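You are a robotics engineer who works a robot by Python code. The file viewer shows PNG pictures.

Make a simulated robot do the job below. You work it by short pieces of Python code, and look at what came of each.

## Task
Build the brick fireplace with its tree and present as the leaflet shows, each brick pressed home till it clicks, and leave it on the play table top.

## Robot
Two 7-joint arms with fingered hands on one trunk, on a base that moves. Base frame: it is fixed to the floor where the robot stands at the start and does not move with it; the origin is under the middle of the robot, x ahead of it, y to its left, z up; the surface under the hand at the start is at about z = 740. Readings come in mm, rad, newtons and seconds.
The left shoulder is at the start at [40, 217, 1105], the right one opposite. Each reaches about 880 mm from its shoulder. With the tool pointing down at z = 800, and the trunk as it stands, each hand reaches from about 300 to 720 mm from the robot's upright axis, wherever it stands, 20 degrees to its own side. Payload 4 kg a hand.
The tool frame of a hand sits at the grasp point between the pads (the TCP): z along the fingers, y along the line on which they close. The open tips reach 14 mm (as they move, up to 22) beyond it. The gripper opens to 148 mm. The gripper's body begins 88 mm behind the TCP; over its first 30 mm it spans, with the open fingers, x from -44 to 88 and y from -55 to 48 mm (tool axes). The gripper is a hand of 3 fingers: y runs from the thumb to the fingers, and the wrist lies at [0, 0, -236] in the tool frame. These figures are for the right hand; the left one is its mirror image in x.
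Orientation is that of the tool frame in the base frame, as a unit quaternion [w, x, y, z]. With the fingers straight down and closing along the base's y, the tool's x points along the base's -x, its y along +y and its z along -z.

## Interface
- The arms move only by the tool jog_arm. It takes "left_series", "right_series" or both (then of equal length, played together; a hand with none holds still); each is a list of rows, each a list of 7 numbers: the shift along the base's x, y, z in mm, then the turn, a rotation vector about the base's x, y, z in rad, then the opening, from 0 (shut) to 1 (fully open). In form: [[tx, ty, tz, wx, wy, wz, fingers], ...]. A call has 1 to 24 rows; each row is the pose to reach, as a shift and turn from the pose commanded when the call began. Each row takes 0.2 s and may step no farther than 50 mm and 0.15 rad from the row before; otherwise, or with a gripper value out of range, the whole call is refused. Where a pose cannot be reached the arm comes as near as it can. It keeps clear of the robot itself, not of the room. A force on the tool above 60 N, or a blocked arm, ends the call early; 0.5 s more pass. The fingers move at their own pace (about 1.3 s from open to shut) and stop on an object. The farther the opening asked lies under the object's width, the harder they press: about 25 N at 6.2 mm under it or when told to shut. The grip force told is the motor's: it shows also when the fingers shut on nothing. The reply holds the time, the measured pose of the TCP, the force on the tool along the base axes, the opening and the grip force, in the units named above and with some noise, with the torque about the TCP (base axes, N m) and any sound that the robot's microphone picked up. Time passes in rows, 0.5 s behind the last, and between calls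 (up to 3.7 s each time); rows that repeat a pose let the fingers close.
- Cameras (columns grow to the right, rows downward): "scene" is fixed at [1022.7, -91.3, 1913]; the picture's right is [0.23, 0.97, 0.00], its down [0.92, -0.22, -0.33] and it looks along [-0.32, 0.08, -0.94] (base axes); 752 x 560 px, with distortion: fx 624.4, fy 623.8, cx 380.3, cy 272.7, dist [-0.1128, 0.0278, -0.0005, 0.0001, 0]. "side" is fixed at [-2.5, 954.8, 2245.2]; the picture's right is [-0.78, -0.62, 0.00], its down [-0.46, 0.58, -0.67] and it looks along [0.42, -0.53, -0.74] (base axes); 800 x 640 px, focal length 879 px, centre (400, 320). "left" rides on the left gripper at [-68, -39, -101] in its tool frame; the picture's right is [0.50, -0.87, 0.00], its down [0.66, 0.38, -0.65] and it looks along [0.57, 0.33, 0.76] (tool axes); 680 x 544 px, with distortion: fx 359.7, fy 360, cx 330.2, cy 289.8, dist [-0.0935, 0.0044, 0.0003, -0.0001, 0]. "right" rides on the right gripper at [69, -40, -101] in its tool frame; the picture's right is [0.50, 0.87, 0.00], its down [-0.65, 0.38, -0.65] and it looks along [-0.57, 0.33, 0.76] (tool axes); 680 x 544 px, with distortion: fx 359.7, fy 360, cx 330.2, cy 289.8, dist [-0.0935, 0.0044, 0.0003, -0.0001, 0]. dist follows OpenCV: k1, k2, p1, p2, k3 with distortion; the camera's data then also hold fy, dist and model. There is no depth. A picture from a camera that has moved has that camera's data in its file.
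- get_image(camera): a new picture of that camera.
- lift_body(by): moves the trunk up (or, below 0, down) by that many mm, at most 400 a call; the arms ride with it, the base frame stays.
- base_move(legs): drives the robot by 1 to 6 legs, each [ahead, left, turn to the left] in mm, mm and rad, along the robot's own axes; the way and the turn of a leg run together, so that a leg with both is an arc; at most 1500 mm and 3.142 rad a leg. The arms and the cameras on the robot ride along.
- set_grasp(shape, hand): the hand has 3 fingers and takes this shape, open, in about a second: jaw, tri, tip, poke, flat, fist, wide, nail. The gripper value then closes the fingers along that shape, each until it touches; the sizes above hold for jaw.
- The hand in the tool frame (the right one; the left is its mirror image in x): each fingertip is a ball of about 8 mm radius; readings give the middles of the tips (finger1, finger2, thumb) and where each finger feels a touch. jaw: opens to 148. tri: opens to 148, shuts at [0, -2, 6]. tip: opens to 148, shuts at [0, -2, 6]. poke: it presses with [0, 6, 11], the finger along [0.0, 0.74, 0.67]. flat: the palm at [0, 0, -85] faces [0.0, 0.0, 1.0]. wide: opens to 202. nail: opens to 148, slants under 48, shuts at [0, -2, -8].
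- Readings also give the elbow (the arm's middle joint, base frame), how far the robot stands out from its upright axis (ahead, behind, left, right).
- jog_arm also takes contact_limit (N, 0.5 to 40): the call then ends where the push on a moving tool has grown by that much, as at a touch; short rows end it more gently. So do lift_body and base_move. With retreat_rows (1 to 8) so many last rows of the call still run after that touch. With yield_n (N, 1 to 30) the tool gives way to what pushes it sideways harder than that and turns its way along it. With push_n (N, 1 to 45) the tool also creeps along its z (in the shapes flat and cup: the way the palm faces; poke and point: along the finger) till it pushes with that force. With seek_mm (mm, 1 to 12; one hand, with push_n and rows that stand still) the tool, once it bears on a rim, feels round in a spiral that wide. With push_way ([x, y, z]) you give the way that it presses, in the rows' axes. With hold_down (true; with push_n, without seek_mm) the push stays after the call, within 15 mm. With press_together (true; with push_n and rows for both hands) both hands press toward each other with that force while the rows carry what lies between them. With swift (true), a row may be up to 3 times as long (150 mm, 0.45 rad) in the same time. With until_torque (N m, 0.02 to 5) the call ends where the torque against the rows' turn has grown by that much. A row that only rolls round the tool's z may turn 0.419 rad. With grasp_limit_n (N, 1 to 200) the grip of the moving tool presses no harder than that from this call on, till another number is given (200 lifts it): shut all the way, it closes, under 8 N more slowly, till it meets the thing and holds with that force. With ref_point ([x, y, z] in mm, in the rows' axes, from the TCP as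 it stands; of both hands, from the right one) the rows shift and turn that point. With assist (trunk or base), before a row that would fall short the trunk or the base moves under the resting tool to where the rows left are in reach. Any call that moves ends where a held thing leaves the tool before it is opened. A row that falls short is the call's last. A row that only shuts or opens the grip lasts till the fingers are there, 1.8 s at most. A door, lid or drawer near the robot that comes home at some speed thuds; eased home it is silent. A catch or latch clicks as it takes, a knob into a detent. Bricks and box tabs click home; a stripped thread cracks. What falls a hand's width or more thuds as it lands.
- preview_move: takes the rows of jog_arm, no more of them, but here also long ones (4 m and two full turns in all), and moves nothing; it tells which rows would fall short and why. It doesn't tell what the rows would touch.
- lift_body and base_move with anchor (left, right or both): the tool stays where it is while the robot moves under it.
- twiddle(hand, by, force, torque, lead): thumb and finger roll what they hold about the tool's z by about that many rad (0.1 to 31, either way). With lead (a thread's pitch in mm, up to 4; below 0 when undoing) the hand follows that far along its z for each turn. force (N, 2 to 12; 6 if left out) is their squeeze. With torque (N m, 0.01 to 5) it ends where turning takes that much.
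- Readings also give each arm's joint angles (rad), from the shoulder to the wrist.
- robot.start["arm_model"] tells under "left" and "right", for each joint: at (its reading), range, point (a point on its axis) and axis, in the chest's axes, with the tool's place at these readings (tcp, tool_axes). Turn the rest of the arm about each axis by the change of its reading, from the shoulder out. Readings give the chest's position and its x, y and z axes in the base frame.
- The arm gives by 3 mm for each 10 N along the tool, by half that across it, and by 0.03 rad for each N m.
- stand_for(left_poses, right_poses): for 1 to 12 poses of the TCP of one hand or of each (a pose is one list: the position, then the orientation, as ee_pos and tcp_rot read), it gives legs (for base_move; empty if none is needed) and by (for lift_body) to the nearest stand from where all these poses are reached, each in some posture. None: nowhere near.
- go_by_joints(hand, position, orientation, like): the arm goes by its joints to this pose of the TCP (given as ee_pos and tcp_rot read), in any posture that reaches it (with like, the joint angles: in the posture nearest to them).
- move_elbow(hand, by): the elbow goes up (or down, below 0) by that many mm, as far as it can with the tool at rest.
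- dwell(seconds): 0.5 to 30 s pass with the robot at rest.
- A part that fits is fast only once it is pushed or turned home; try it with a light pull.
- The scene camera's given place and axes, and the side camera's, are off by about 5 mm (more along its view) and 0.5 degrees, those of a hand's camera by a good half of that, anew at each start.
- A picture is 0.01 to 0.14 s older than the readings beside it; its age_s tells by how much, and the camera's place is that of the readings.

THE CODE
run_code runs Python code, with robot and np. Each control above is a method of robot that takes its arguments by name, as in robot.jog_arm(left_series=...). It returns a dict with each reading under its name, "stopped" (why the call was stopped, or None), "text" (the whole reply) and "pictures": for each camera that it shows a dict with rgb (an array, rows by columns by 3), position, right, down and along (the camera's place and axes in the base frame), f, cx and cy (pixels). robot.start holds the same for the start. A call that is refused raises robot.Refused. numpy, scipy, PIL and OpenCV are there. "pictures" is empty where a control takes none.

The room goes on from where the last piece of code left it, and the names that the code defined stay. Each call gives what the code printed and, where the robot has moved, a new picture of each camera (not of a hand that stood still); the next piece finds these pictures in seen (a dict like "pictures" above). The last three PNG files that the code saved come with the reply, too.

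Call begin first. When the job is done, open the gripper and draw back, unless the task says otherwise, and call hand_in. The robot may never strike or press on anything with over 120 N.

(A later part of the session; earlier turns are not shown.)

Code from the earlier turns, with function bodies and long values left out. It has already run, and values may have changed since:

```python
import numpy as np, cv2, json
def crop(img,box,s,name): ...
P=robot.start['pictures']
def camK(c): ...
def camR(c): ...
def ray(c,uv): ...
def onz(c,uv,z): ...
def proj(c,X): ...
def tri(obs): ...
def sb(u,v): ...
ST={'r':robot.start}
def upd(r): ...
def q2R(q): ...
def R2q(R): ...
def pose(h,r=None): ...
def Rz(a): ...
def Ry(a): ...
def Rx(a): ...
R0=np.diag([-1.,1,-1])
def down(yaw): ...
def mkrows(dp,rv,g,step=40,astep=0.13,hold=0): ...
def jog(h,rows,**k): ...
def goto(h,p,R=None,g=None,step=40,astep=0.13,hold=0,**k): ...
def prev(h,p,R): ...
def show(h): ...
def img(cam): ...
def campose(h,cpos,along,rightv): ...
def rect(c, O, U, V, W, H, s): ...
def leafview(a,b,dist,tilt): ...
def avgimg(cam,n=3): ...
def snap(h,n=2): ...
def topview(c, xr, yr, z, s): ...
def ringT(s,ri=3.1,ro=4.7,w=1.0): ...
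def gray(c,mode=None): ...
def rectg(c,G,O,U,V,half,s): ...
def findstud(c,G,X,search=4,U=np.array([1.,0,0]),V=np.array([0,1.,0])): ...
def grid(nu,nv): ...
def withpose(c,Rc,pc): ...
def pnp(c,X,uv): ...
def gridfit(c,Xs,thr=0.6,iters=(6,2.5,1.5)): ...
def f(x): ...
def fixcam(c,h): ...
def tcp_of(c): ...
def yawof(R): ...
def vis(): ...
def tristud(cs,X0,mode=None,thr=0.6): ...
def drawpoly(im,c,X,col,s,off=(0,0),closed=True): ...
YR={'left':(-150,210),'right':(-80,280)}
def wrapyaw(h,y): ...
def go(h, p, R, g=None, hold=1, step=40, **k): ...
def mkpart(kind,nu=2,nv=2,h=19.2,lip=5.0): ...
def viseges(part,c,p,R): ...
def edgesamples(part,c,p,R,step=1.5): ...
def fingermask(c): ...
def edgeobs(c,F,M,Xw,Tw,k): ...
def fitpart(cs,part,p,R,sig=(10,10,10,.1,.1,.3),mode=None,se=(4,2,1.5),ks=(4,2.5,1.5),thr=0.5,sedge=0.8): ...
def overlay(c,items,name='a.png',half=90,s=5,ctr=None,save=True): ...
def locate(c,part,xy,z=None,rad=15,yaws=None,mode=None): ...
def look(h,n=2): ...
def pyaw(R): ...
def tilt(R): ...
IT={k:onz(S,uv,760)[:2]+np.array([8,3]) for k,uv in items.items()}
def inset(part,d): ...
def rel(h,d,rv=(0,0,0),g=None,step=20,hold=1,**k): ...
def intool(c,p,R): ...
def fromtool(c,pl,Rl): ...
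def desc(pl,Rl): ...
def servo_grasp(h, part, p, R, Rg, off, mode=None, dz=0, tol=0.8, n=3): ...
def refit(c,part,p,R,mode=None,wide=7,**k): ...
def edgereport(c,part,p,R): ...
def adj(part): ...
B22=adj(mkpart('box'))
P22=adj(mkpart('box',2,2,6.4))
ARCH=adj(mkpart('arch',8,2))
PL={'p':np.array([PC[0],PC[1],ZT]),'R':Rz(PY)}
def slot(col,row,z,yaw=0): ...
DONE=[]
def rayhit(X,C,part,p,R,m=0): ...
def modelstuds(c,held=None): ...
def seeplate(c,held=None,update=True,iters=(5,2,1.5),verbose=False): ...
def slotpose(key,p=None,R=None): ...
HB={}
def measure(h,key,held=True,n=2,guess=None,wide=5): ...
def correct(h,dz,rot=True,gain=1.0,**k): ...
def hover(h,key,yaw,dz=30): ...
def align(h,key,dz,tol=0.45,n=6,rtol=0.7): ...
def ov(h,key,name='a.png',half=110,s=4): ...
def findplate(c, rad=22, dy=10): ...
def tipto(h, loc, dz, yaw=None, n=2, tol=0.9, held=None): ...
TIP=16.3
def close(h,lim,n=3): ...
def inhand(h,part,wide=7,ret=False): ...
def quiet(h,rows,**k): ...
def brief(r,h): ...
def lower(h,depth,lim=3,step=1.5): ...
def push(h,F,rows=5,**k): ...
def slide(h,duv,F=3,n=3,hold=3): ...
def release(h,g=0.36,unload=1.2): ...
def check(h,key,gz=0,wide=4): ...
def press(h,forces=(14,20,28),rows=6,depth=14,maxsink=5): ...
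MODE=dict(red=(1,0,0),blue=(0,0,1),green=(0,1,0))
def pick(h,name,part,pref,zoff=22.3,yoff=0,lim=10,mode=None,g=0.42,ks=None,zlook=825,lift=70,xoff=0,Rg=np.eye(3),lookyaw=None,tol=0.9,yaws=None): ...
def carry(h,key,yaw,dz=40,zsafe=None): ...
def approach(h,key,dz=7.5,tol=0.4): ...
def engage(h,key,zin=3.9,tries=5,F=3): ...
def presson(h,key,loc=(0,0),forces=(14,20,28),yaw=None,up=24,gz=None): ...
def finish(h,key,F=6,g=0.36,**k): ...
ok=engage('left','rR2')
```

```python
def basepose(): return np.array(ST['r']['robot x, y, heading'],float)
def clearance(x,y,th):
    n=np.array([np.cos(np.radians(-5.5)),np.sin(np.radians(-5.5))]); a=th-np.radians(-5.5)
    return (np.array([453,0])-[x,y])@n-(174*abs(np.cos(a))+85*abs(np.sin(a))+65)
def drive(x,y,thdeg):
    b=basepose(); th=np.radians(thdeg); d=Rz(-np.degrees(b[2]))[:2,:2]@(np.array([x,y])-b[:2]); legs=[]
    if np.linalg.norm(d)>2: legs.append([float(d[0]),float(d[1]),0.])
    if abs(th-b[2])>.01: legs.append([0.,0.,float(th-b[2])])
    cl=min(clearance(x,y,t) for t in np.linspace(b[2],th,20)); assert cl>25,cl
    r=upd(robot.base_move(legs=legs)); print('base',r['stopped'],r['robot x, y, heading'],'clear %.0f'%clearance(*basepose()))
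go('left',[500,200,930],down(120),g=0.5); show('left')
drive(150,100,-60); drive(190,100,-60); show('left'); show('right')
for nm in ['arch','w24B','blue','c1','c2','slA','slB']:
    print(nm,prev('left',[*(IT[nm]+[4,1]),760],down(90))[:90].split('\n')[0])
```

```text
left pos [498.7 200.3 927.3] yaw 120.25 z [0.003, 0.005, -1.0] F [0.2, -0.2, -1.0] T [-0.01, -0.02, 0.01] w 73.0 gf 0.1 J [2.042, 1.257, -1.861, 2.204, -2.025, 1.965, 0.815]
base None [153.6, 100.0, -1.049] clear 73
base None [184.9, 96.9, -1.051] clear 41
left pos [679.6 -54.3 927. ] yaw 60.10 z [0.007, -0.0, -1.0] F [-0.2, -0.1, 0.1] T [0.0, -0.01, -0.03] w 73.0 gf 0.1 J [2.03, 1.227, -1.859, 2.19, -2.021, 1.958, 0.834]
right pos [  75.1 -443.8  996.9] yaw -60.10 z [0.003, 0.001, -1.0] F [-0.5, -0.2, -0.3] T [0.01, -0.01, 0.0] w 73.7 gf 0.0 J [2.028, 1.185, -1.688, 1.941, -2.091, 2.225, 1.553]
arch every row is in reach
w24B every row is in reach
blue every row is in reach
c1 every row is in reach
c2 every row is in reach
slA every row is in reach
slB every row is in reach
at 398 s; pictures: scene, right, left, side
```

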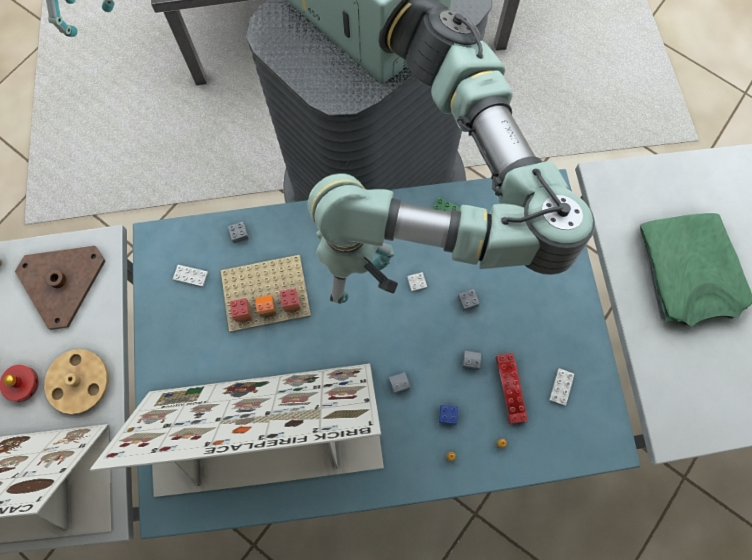

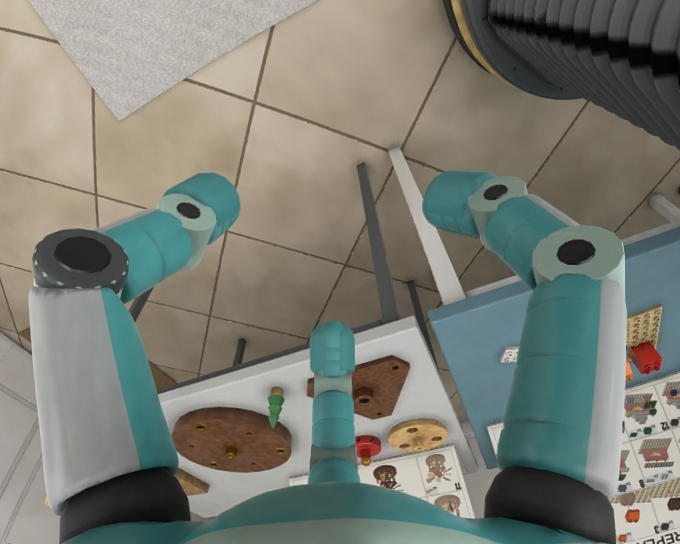

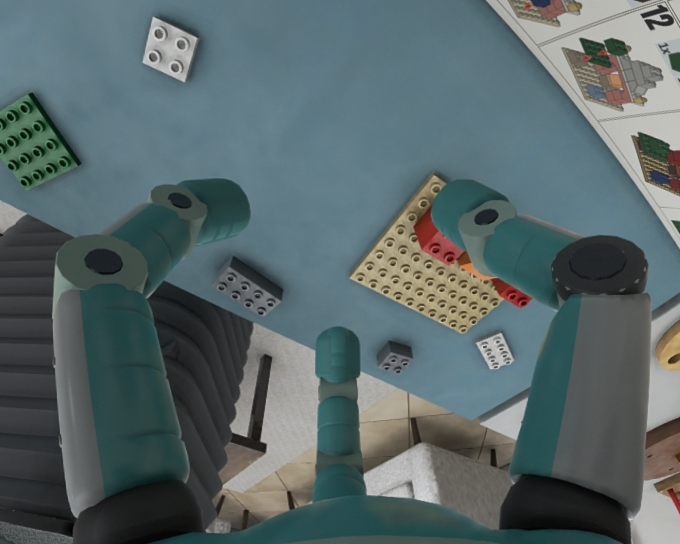

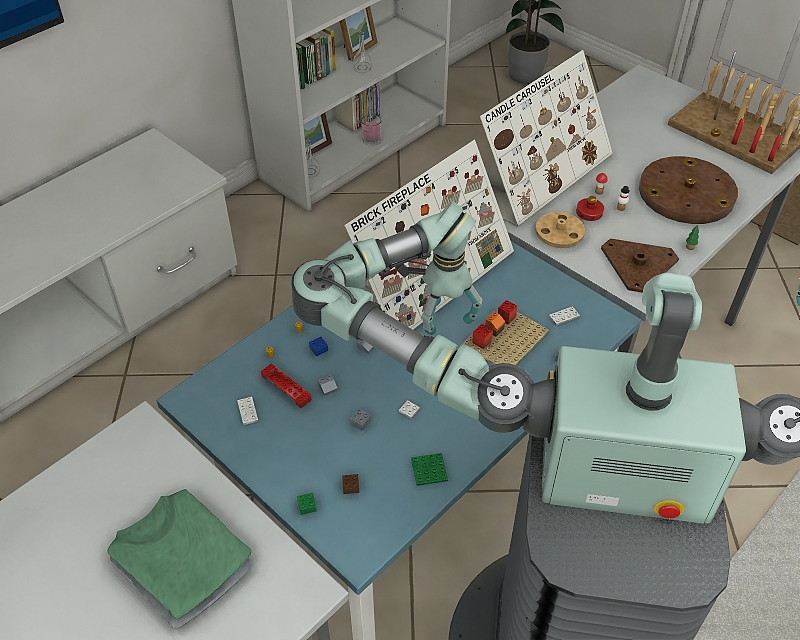

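```python
YR['left']=(-165,195)
go('left',[740,130,900],down(40)); go('left',[915,160,830],down(60),g=0.6); show('left')
IT['arch']=IT['arch']+[4,1]
c=look('left'); p,R,info=locate(c,ARCH,IT['arch'],mode=(1,0,0)); print(p,pyaw(R),info)
overlay(c,[(ARCH,p,R)],half=(170,110),s=4);
```

```text
left pos [916.8 162.3 828.5] yaw 60.16 z [-0.001, -0.003, -1.0] F [0.3, 0.1, 0.8] T [-0.02, -0.02, -0.01] w 88.3 gf 0.1 J [2.11, 1.707, -2.1, 1.522, -2.255, 1.901, -0.248]
[916.69 190.94 739.32] 175.39988822615163 {'ns': 16, 'srms': 0.08, 'ne': 181, 'emed': 0.36, 'q': 0.73, 'sc': 0.4}
at 402 s; pictures: scene, left, side, a.png
```

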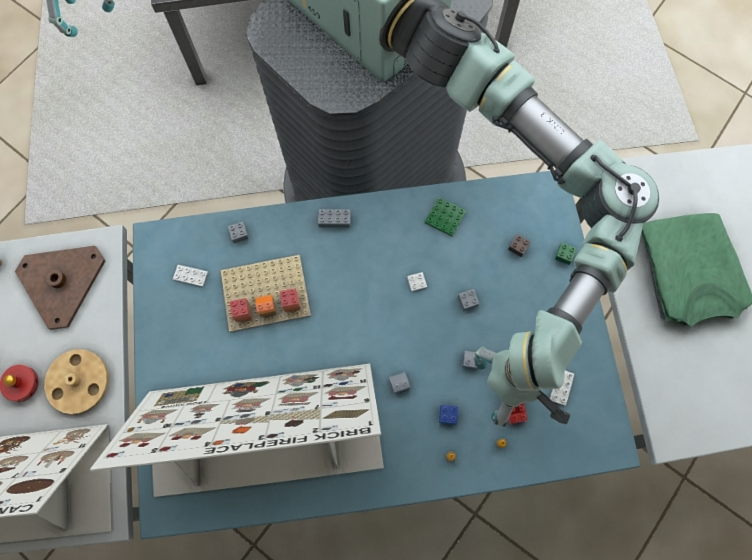

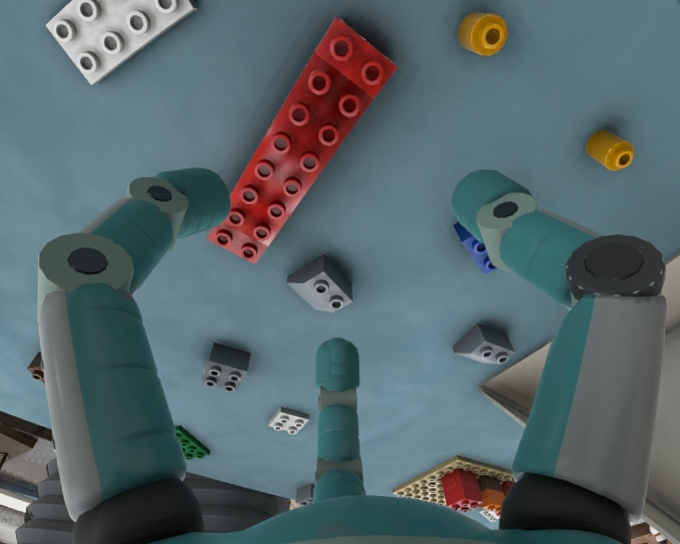

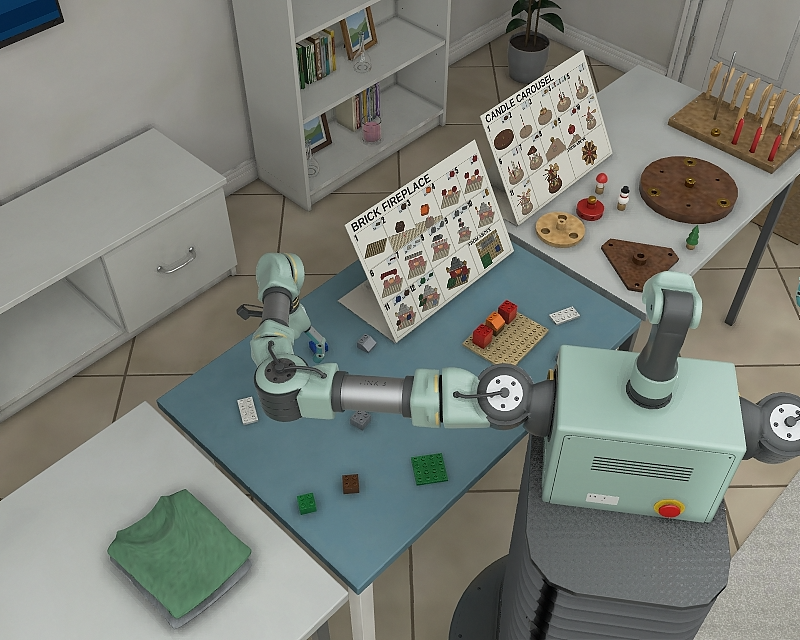

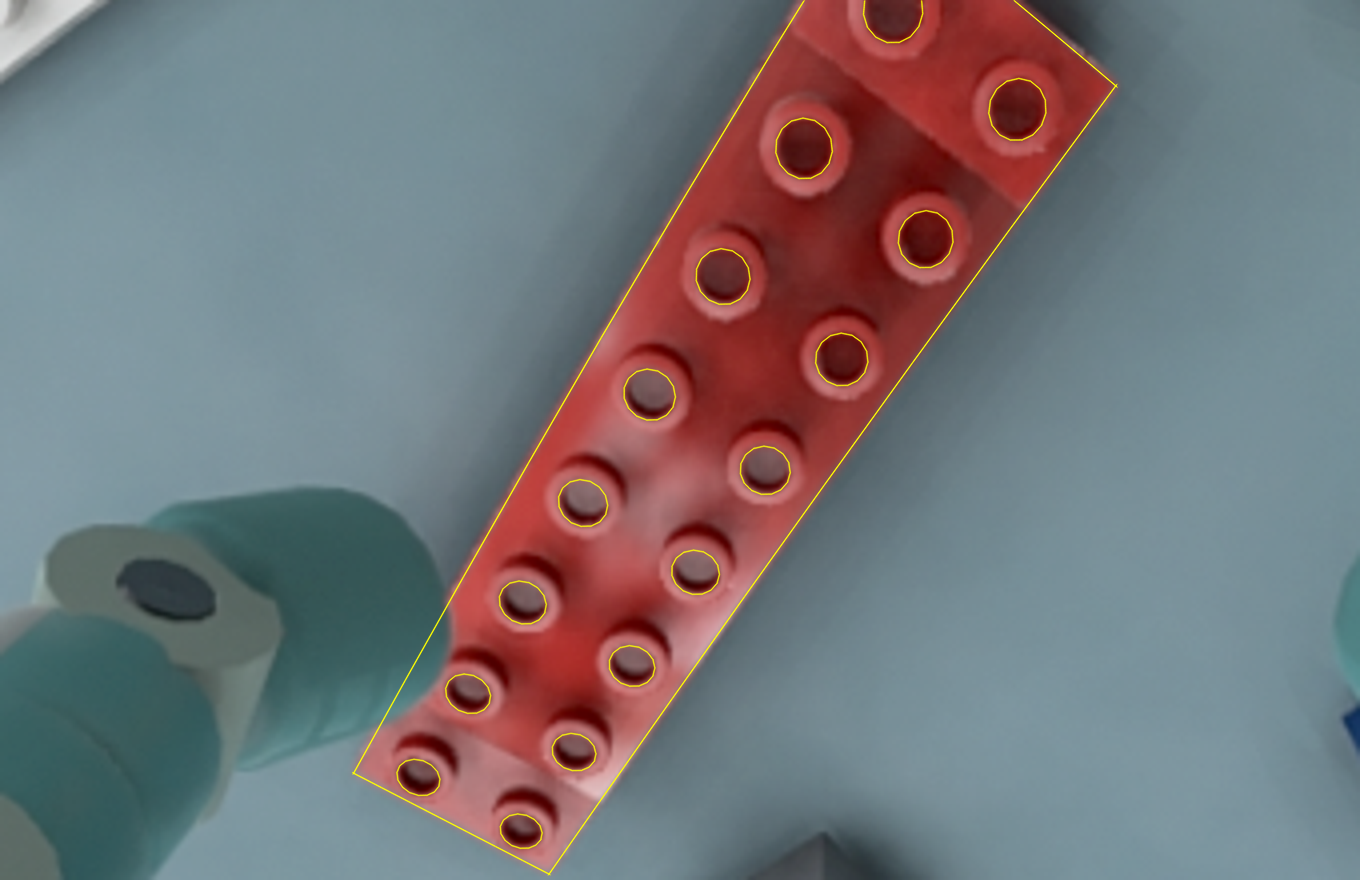

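```python
IT['arch']=p[:2]
pick('left','arch',ARCH,0,mode=MODE['red'],yoff=7.6,zoff=24,ks=(0,180),g=0.56,lim=10,lift=50)
hb=HB['left']; overlay(hb['c'],[(ARCH,hb['p'],hb['R'])],half=(180,150),s=3);
```

```text
found [917.03 191.16 739.62] 175.2 {'ns': 16, 'srms': 0.07, 'ne': 259, 'emed': 0.22, 'q': 0.73, 'sc': 0.35}
  servo [  1.32   0.33 -23.38] [-0.1   0.08 -0.28] {'ns': 16, 'srms': 0.08, 'ne': 226, 'emed': 0.28, 'q': 0.75}
  servo [ 0.4  -0.73 -3.76] [0.14 0.11 0.07] {'ns': 16, 'srms': 0.08, 'ne': 253, 'emed': 0.33, 'q': 0.76}
  servo [-0.26  0.24 -0.17] [ 0.2  -0.04  0.1 ] {'ns': 16, 'srms': 0.1, 'ne': 252, 'emed': 0.33, 'q': 0.77}
  before in tool [ 0.27 -7.3  24.21] yaw 0.1 tilt [-0.17 -0.32]
   closed w 42.0 gf 10.1 F [0.02, 0.05, 0.08] tips [[-19.6, 13.3, 4.2], [19.5, 13.8, 4.3], [-0.8, -28.3, 4.9]] touch [[-19.0, 7.8, 4.3], [18.9, 7.8, 4.0], [-0.3, -23.5, 5.4]]
   in tool [ 0.93 -7.31 23.41] yaw -0.1 tilt [ 0.09 -2.73] {'ns': 16, 'srms': 0.14, 'ne': 215, 'emed': 0.31, 'q': 0.78}
   in tool [ 1.38 -5.59 23.45] yaw 0.6 tilt [ 0.41 -3.6 ] {'ns': 16, 'srms': 0.12, 'ne': 206, 'emed': 0.31, 'q': 0.76}
at 411 s; pictures: scene, left, side, a.png
```

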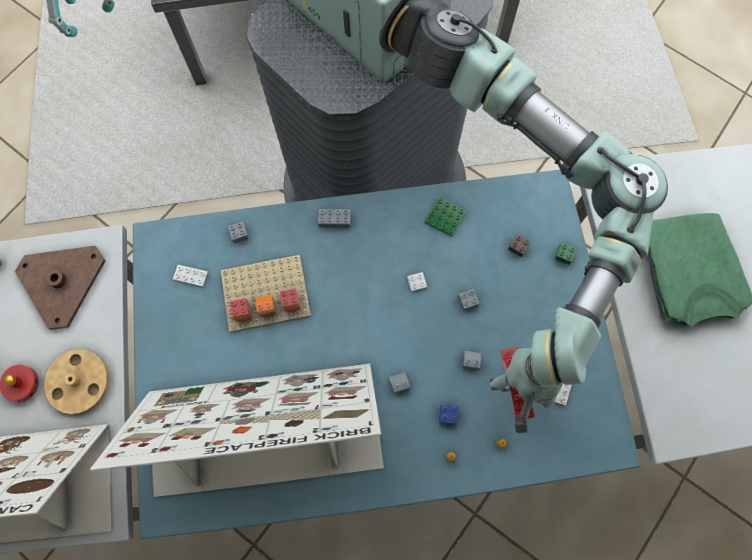

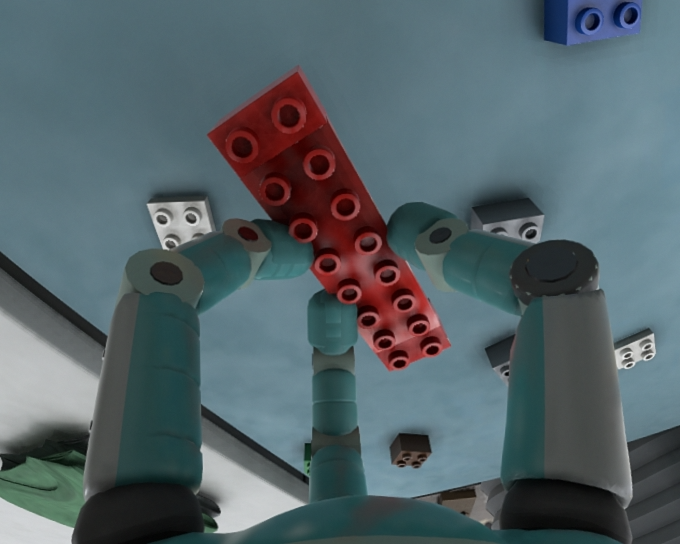

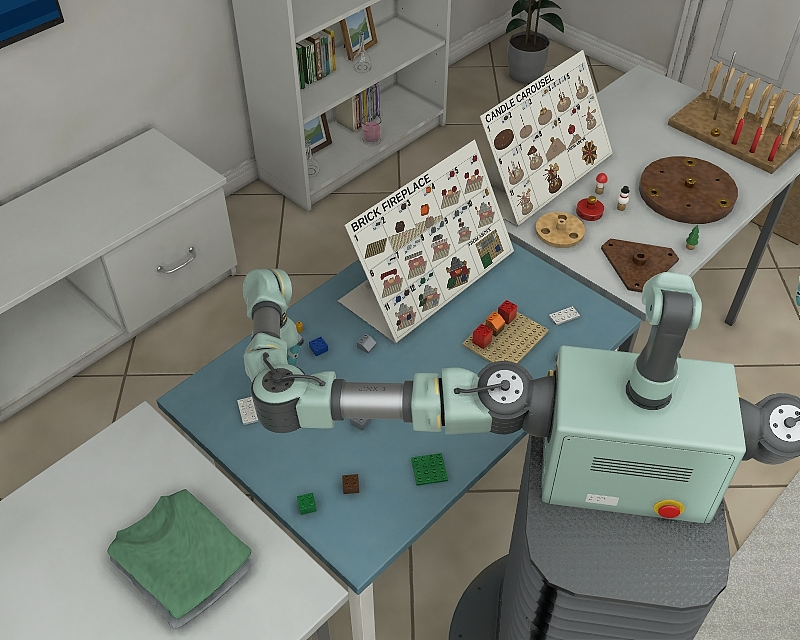

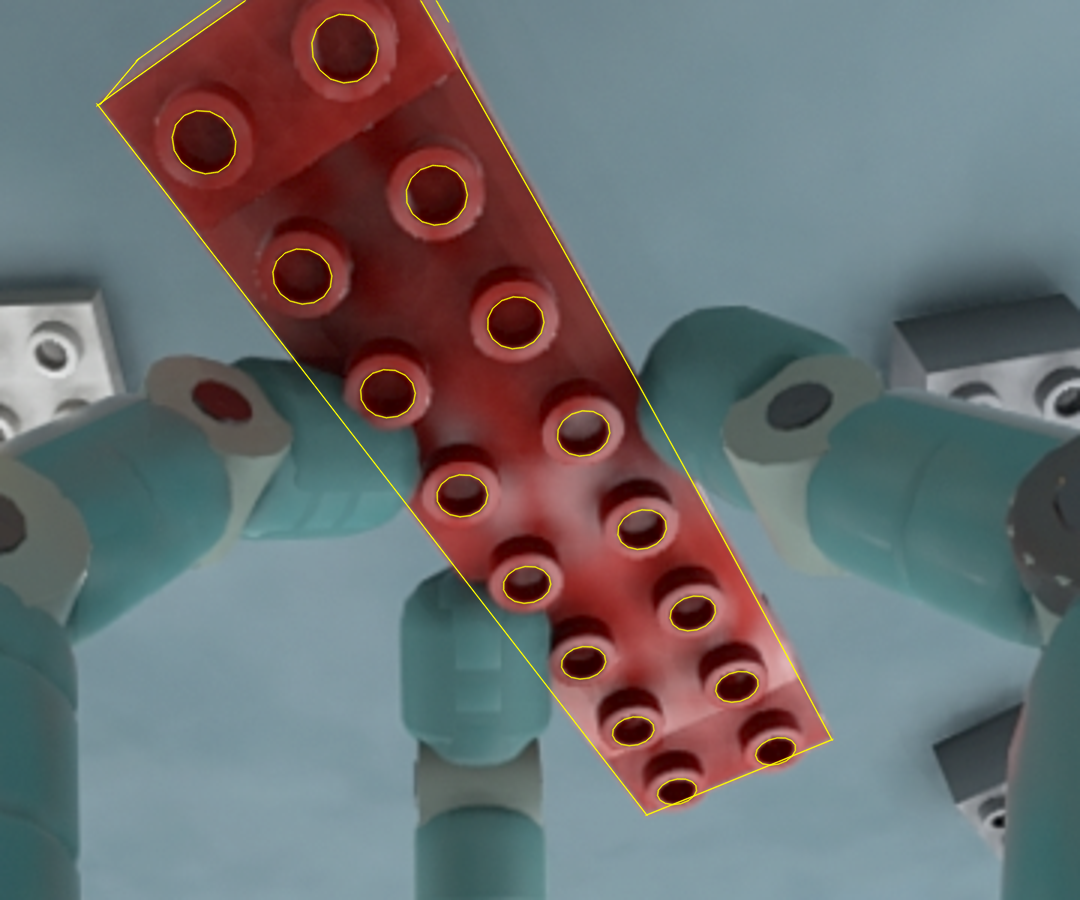

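```python
p0,Rc=pose('left'); go('left',[p0[0],p0[1],850],Rc,step=20,hold=0)
go('left',[700,90,860],down(-60),step=25); inhand('left',ARCH)
carry('left','arch',-92); show('left'); approach('left','arch',tol=0.5)
hb=HB['left']; overlay(hb['c'],[(ARCH,hb['p'],hb['R']),(ARCH,hb['ps'],hb['Rs'])],half=(180,180),s=3);
```

```text
in tool [ 1.03 -5.52 23.18] yaw -0.0 tilt [ 0.29 -4.59] {'ns': 16, 'srms': 0.11, 'ne': 192, 'emed': 0.22, 'q': 0.73}
left pos [ 667.3 -223.3  844.7] yaw -91.23 z [-0.085, -0.002, -0.996] F [-0.5, 0.5, -0.8] T [-0.02, -0.03, 0.0] w 38.8 gf 10.0 J [1.693, 0.794, -1.82, 1.681, -1.925, 1.635, -1.747]
 err uvz [-1.27  2.29 37.97] rot [-0.26  0.16 -0.09] | b 16 0.11 194 0.31 | pl 40 0.07 [1.0, -0.3, 0.0] -0.05 | in tool [ 1.03 -5.44 23.15] yaw -0.0 tilt [ 0.34 -4.69]
 err uvz [-0.03  0.88 20.02] rot [ 0.19  0.03 -0.08] | b 16 0.12 195 0.33 | pl 38 0.06 [-0.2, 0.4, 0.1] 0.02 | in tool [ 1.03 -5.44 23.15] yaw -0.0 tilt [ 0.35 -4.67]
 err uvz [ 0.17 -0.91  7.38] rot [ 0.18  0.08 -0.08] | b 16 0.12 194 0.24 | pl 36 0.08 [0.2, -0.3, 0.0] 0.1 | in tool [ 1.04 -5.45 23.16] yaw -0.0 tilt [ 0.35 -4.66]
 err uvz [-0.35  0.02  7.52] rot [ 0.14  0.04 -0.06] | b 16 0.12 194 0.35 | pl 37 0.08 [-1.0, -0.3, -0.4] -0.14 | in tool [ 1.03 -5.44 23.15] yaw -0.0 tilt [ 0.35 -4.68]
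at 419 s; pictures: scene, left, side, a.png
```

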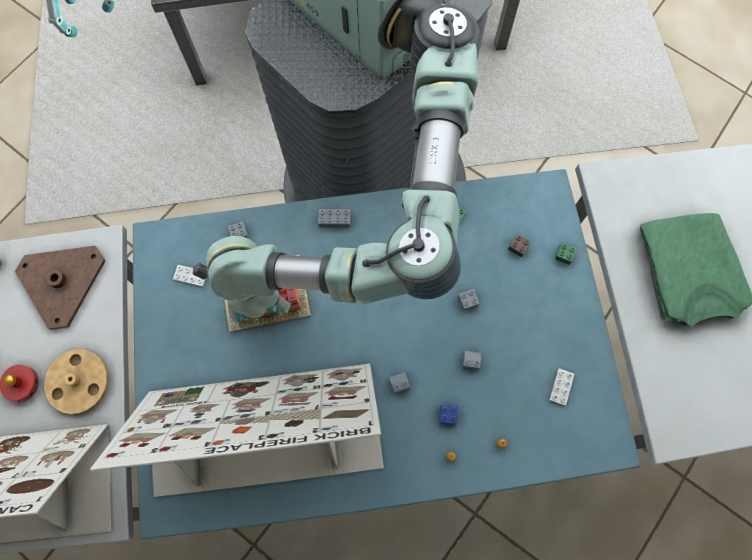

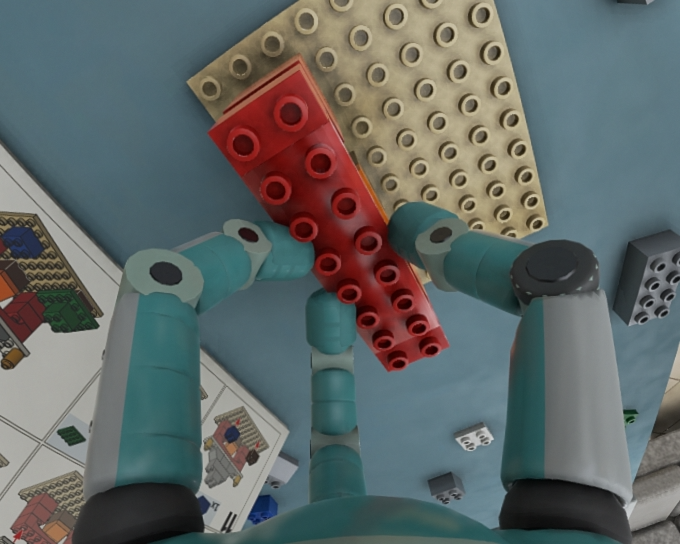

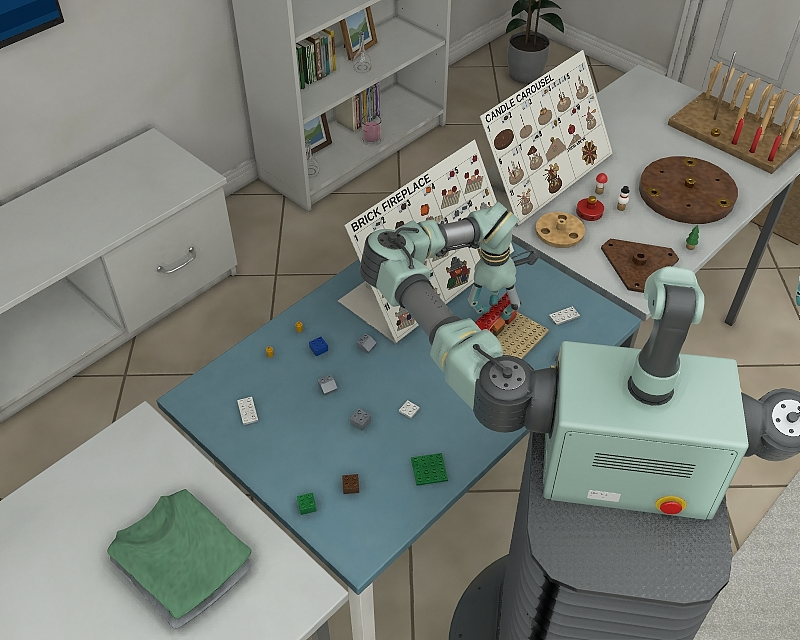

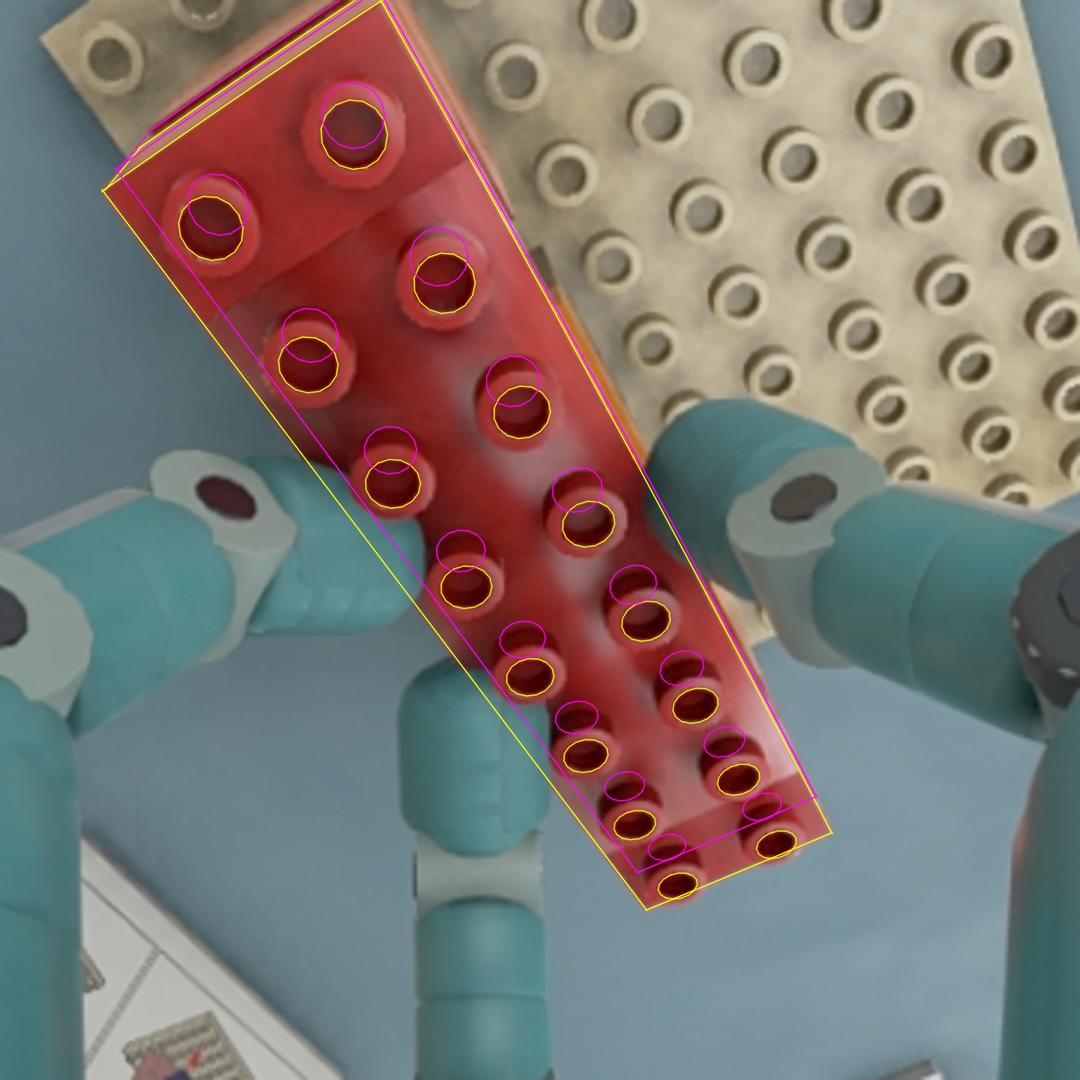

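```python
ok=engage('left','arch'); print('engaged',ok)
push('left',4); measure('left','arch')
hb=HB['left']; overlay(hb['c'],[(ARCH,hb['p'],hb['R']),(ARCH,hb['ps'],hb['Rs'])],half=(160,170),s=2);
```

```text
z 810.2 F [0.4, -0.1, 0.8] w 38.7 gf 9.6 ['touch']
 err uvz [0.12 0.12 3.27] rot [ 0.15  0.08 -0.08] | b 16 0.12 196 0.26 | pl 34 0.08 [-0.1, 1.1, 0.2] 0.18 | in tool [ 1.08 -5.27 22.9 ] yaw 0.2 tilt [ 0.41 -4.64]
engaged True
   z 809.7 F [0.25, 0.13, 2.75] w 38.7 gf 9.7 []
 err uvz [0.14 0.13 3.27] rot [ 0.18  0.08 -0.08] | b 16 0.11 195 0.28 | pl 34 0.07 [-0.0, 0.3, 0.2] -0.01 | in tool [ 1.29 -5.28 22.43] yaw 0.1 tilt [ 0.44 -4.68]
at 422 s; pictures: scene, left, side, a.png
```

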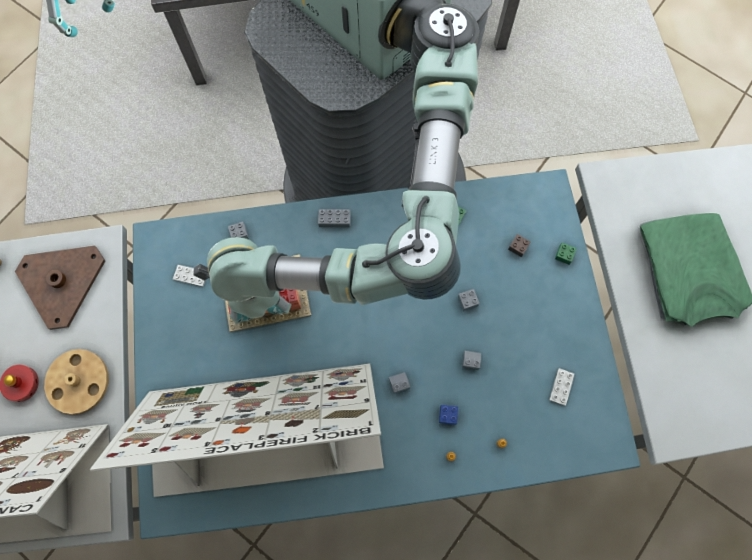

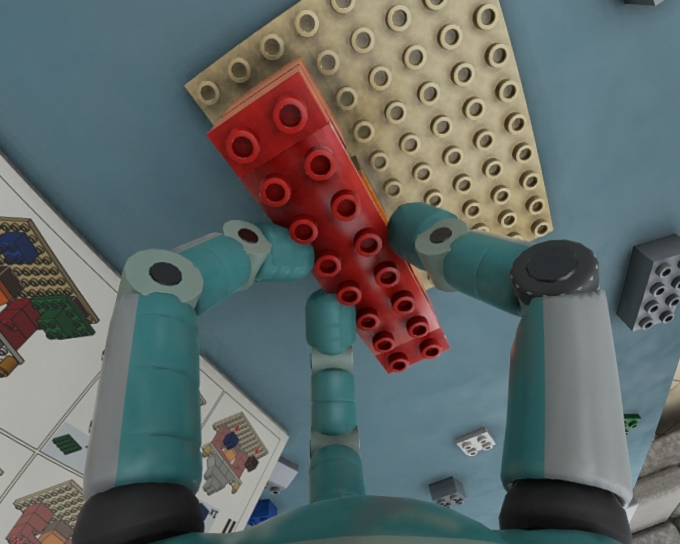

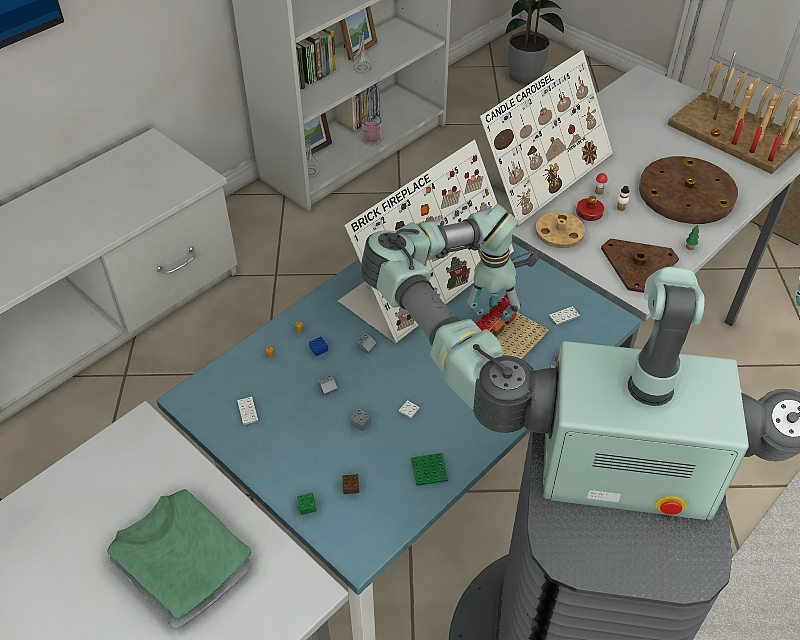

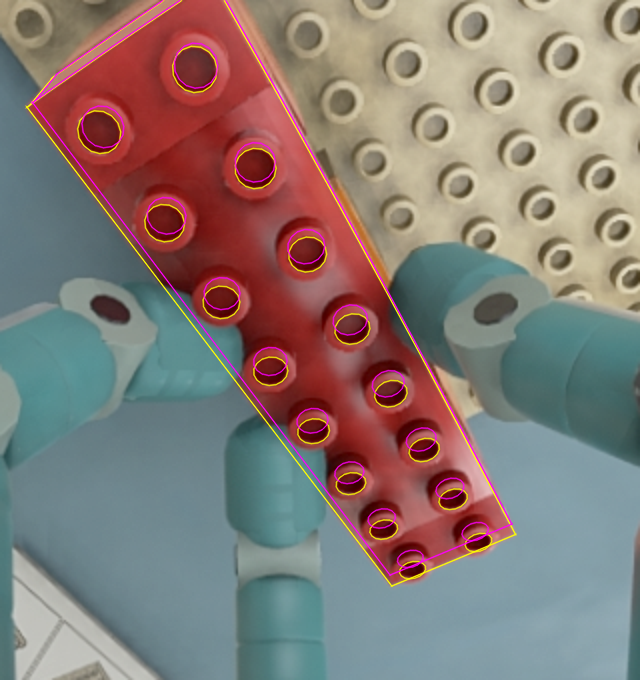

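```python
release('left',0.55,unload=1.0); rel('left',(0,0,33),step=12); e,er=check('left','arch',3)
assert np.hypot(*e[:2])<1.2
print('mid',presson('left','arch',forces=(14,20),up=16))
print('left',presson('left','arch',loc=(-48,0),forces=(14,20),up=16))
print('right',presson('left','arch',loc=(48,0),forces=(14,20),up=24))
jog('left',[[0,0,0,0,0,0,0.7]]*2); rel('left',PL['R']@np.array([-48,0,0])); check('left','arch')
hb=HB['left']; overlay(hb['c'],[(ARCH,hb['p'],hb['R']),(ARCH,hb['ps'],hb['Rs'])],half=(160,170),s=2);
```

```text
z 807.6 F [0.02, 0.4, 0.4] w 81.9 gf 0.1 []
 err uvz [0.16 0.31 3.34] rot [ 0.63  0.09 -0.08] | b 16 0.07 234 0.25 | pl 38 0.07 [-1.5, -0.6, 0.2] 0.15 
   z 825.5 F [0.6, 0.4, 0.9] w 0.0 gf 25.5 ['touch']
   z 821.9 F [-0.57, 2.38, 10.27] w 0.0 gf 25.4 []
   z 820.5 F [-0.5, 4.89, 18.39] w 0.0 gf 25.3 ['heard: click']
mid True
   z 822.4 F [0.8, -1.0, 2.4] w 0.0 gf 25.3 ['touch']
   z 822.8 F [-0.54, 0.74, 11.54] w 0.0 gf 24.8 []
   z 822.5 F [-1.95, 2.09, 18.63] w 0.0 gf 25.1 []
left False
   z 822.4 F [-0.3, -0.1, 1.6] w 0.0 gf 24.9 ['touch']
   z 822.1 F [-0.2, 2.88, 11.54] w 0.0 gf 24.8 []
   z 821.8 F [-0.11, 3.8, 18.89] w 0.0 gf 24.8 []
right False
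 err uvz [0.32 0.18 0.24] rot [ 0.32 -0.09 -0.1 ] | b 16 0.07 237 0.31 | pl 41 0.06 [1.2, -0.8, 0.1] 0.17
at 452 s; pictures: scene, left, side, a.png
```

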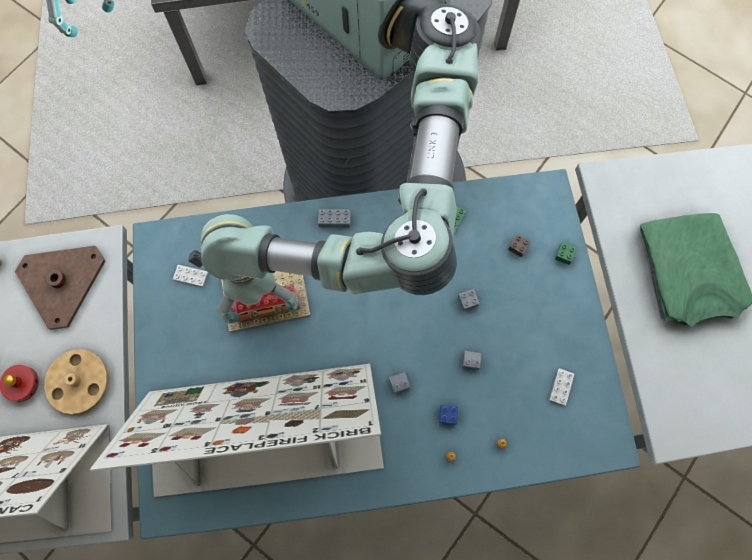

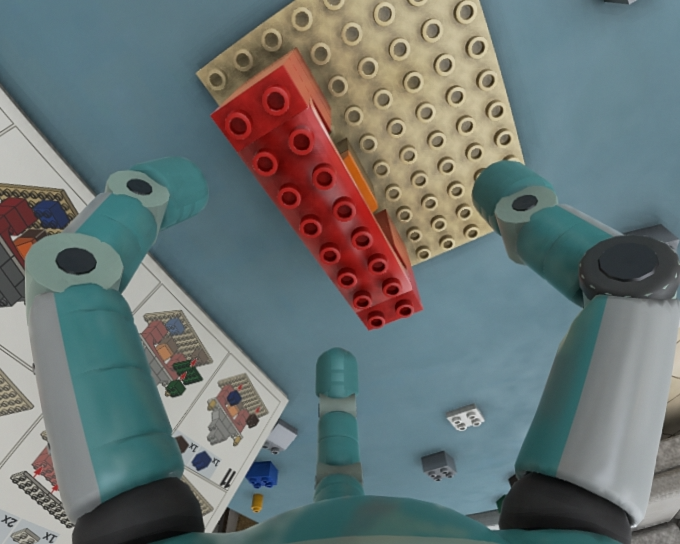

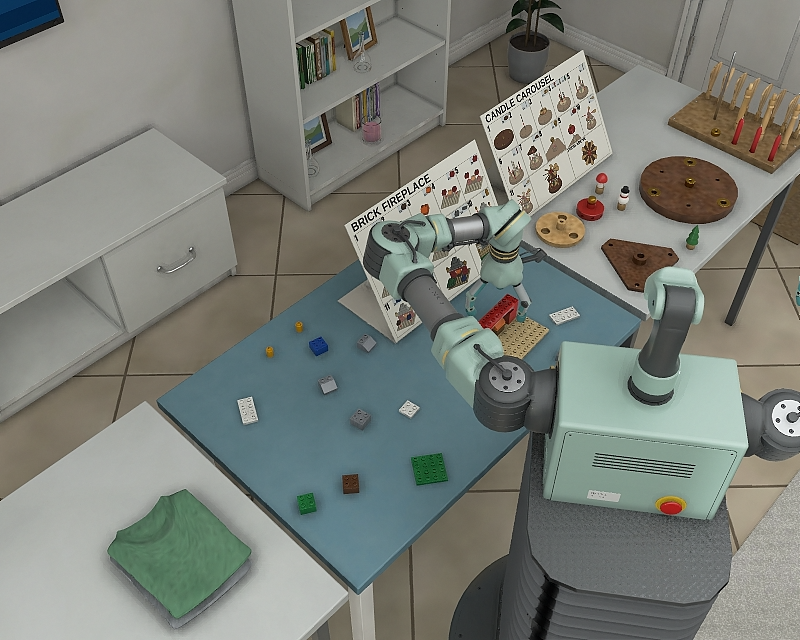

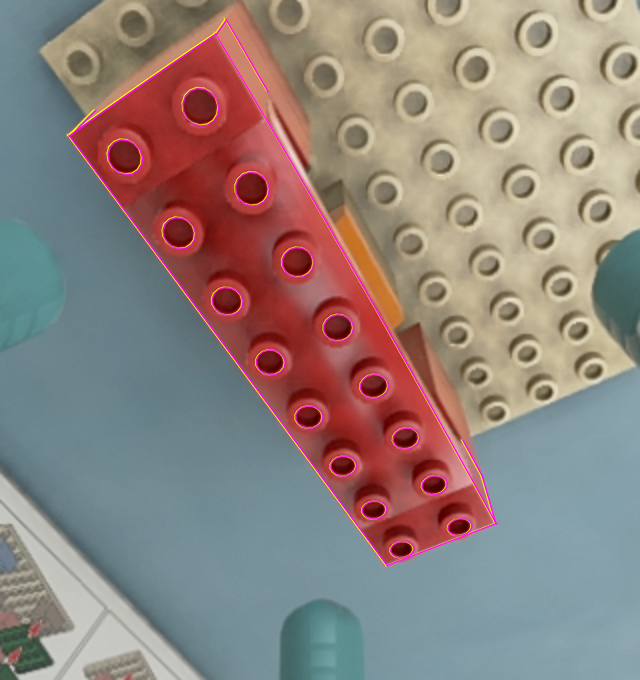

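```python
DONE.append('arch')
def pickflat(h,name,part,pref,yoff=0,lim=5,g=0.42,ks=None,mode=None,xoff=0,lookyaw=None,zlook=825,yaws=None,pn=2):
    go(h,[*IT[name],zlook],down(pref if lookyaw is None else lookyaw),g=max(g,0.5))
    c=look(h); p,R,info=locate(c,part,IT[name],mode=mode,yaws=yaws); print('found',p,'%.1f'%pyaw(R),info)
    assert info['sc']>0.25 and info['ns']>=min(3,len(part['st']))
    ks=ks or (0,90,180,270); k=min(ks,key=lambda k:abs(wrapyaw(h,pyaw(R)+k)-pref)); R=R@Rz(k) if part['kind']!='slope' else R; k=k if part['kind']=='slope' else 0
    Rt=Rz(k)@R0; off=Rz(k)@np.array([xoff,yoff,TIP+3])
    r=go(h,p+Rz(pyaw(R))@off+[0,0,28],Rz(pyaw(R))@Rt,g=g); assert not r['stopped']
    p,R=servo_grasp(h,part,p,R,Rt,off,mode=mode,dz=3,n=1); p,R=servo_grasp(h,part,p,R,Rt,off,mode=mode,tol=0.9,n=3)
    lower(h,6,2,1); push(h,pn,3)
    c=look(h); p,R,info=fitpart(c,part,p,R,sig=(6,6,2,.003,.003,.1),mode=mode); pl,Rl=intool(c,p,R); print('  before',desc(pl,Rl))
    HB[h]=dict(pl=pl,Rl=Rl,mode=mode)
    r=quiet(h,[[0,0,0,0,0,0,0]]*5,grasp_limit_n=lim,push_n=pn,push_way=[0,0,-1]); brief(r,h); print(r[h+'_fingertips'],r.get(h+'_touch')); inhand(h,part)
    rel(h,(0,0,10),step=4); inhand(h,part); r=ST['r']; print(r[h+'_grip_width'],r[h+'_fingertips'],r.get(h+'_touch'))
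rel('left',(0,0,30)); IT['w22']=IT['w22']+[4,1]
go('left',[680,40,870],down(-10),g=0.5); show('left')
pickflat('left','w22',P22,0,yoff=-1.5)
hb=HB['left']; overlay(hb['c'],[(P22,hb['p'],hb['R'])],half=90,s=4);
```

```text
left pos [679.   42.7 869.7] yaw -9.98 z [0.0, 0.002, -1.0] F [-0.5, 0.2, 0.0] T [-0.02, 0.01, 0.0] w 74.1 gf 0.1 J [1.761, 1.55, -1.744, 2.403, -2.192, 1.927, -0.464]
found [672.03  72.68 739.08] 2.5 {'ns': 4, 'srms': 0.06, 'ne': 116, 'emed': 0.18, 'q': 0.7, 'sc': 0.47}
  servo [  0.78   1.15 -26.69] [-0.33 -0.43 -0.11] {'ns': 4, 'srms': 0.07, 'ne': 105, 'emed': 0.14, 'q': 0.73}
  servo [-0.32 -0.35 -2.29] [-0.16  0.07 -0.24] {'ns': 4, 'srms': 0.07, 'ne': 112, 'emed': 0.12, 'q': 0.74}
  servo [-0.64  1.14 -0.07] [ 0.27 -0.07  0.34] {'ns': 4, 'srms': 0.09, 'ne': 111, 'emed': 0.14, 'q': 0.75}
  servo [-0.72 -0.05  0.48] [ 0.02  0.41 -0.03] {'ns': 4, 'srms': 0.09, 'ne': 109, 'emed': 0.12, 'q': 0.75}
   z 756.1 F [0.0, -0.4, 1.7] w 61.6 gf 0.1 ['touch']
   z 756.0 F [0.48, -0.05, 1.24] w 61.2 gf 0.1 []
  before in tool [ 0.22  1.14 16.15] yaw -0.1 tilt [0.08 0.38]
   z 756.3 F [-0.08, -0.28, 2.87] w 28.2 gf 5.1 []
[[-19.6, 9.8, 4.4], [20.2, 11.2, 5.2], [0.5, -18.2, 4.4]] [[-14.0, 11.3, 9.6], [16.2, 10.8, 10.7], [0.0, -13.9, 10.2]]
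   in tool [ 0.67  1.74 17.  ] yaw 0.0 tilt [-0.01  0.34] {'ns': 4, 'srms': 0.1, 'ne': 56, 'emed': 0.28, 'q': 0.67}
   in tool [ 2.07  2.06 21.14] yaw -0.9 tilt [-0.15 -6.6 ] {'ns': 3, 'srms': 0.07, 'ne': 54, 'emed': 0.34, 'q': 0.53}
26.1 [[-18.5, 9.4, 5.3], [19.9, 10.8, 5.2], [-0.1, -14.9, 4.1]] [[-15.0, 10.4, 12.9], [17.3, 13.2, 13.3], None]
at 467 s; pictures: scene, left, side, a.png
```

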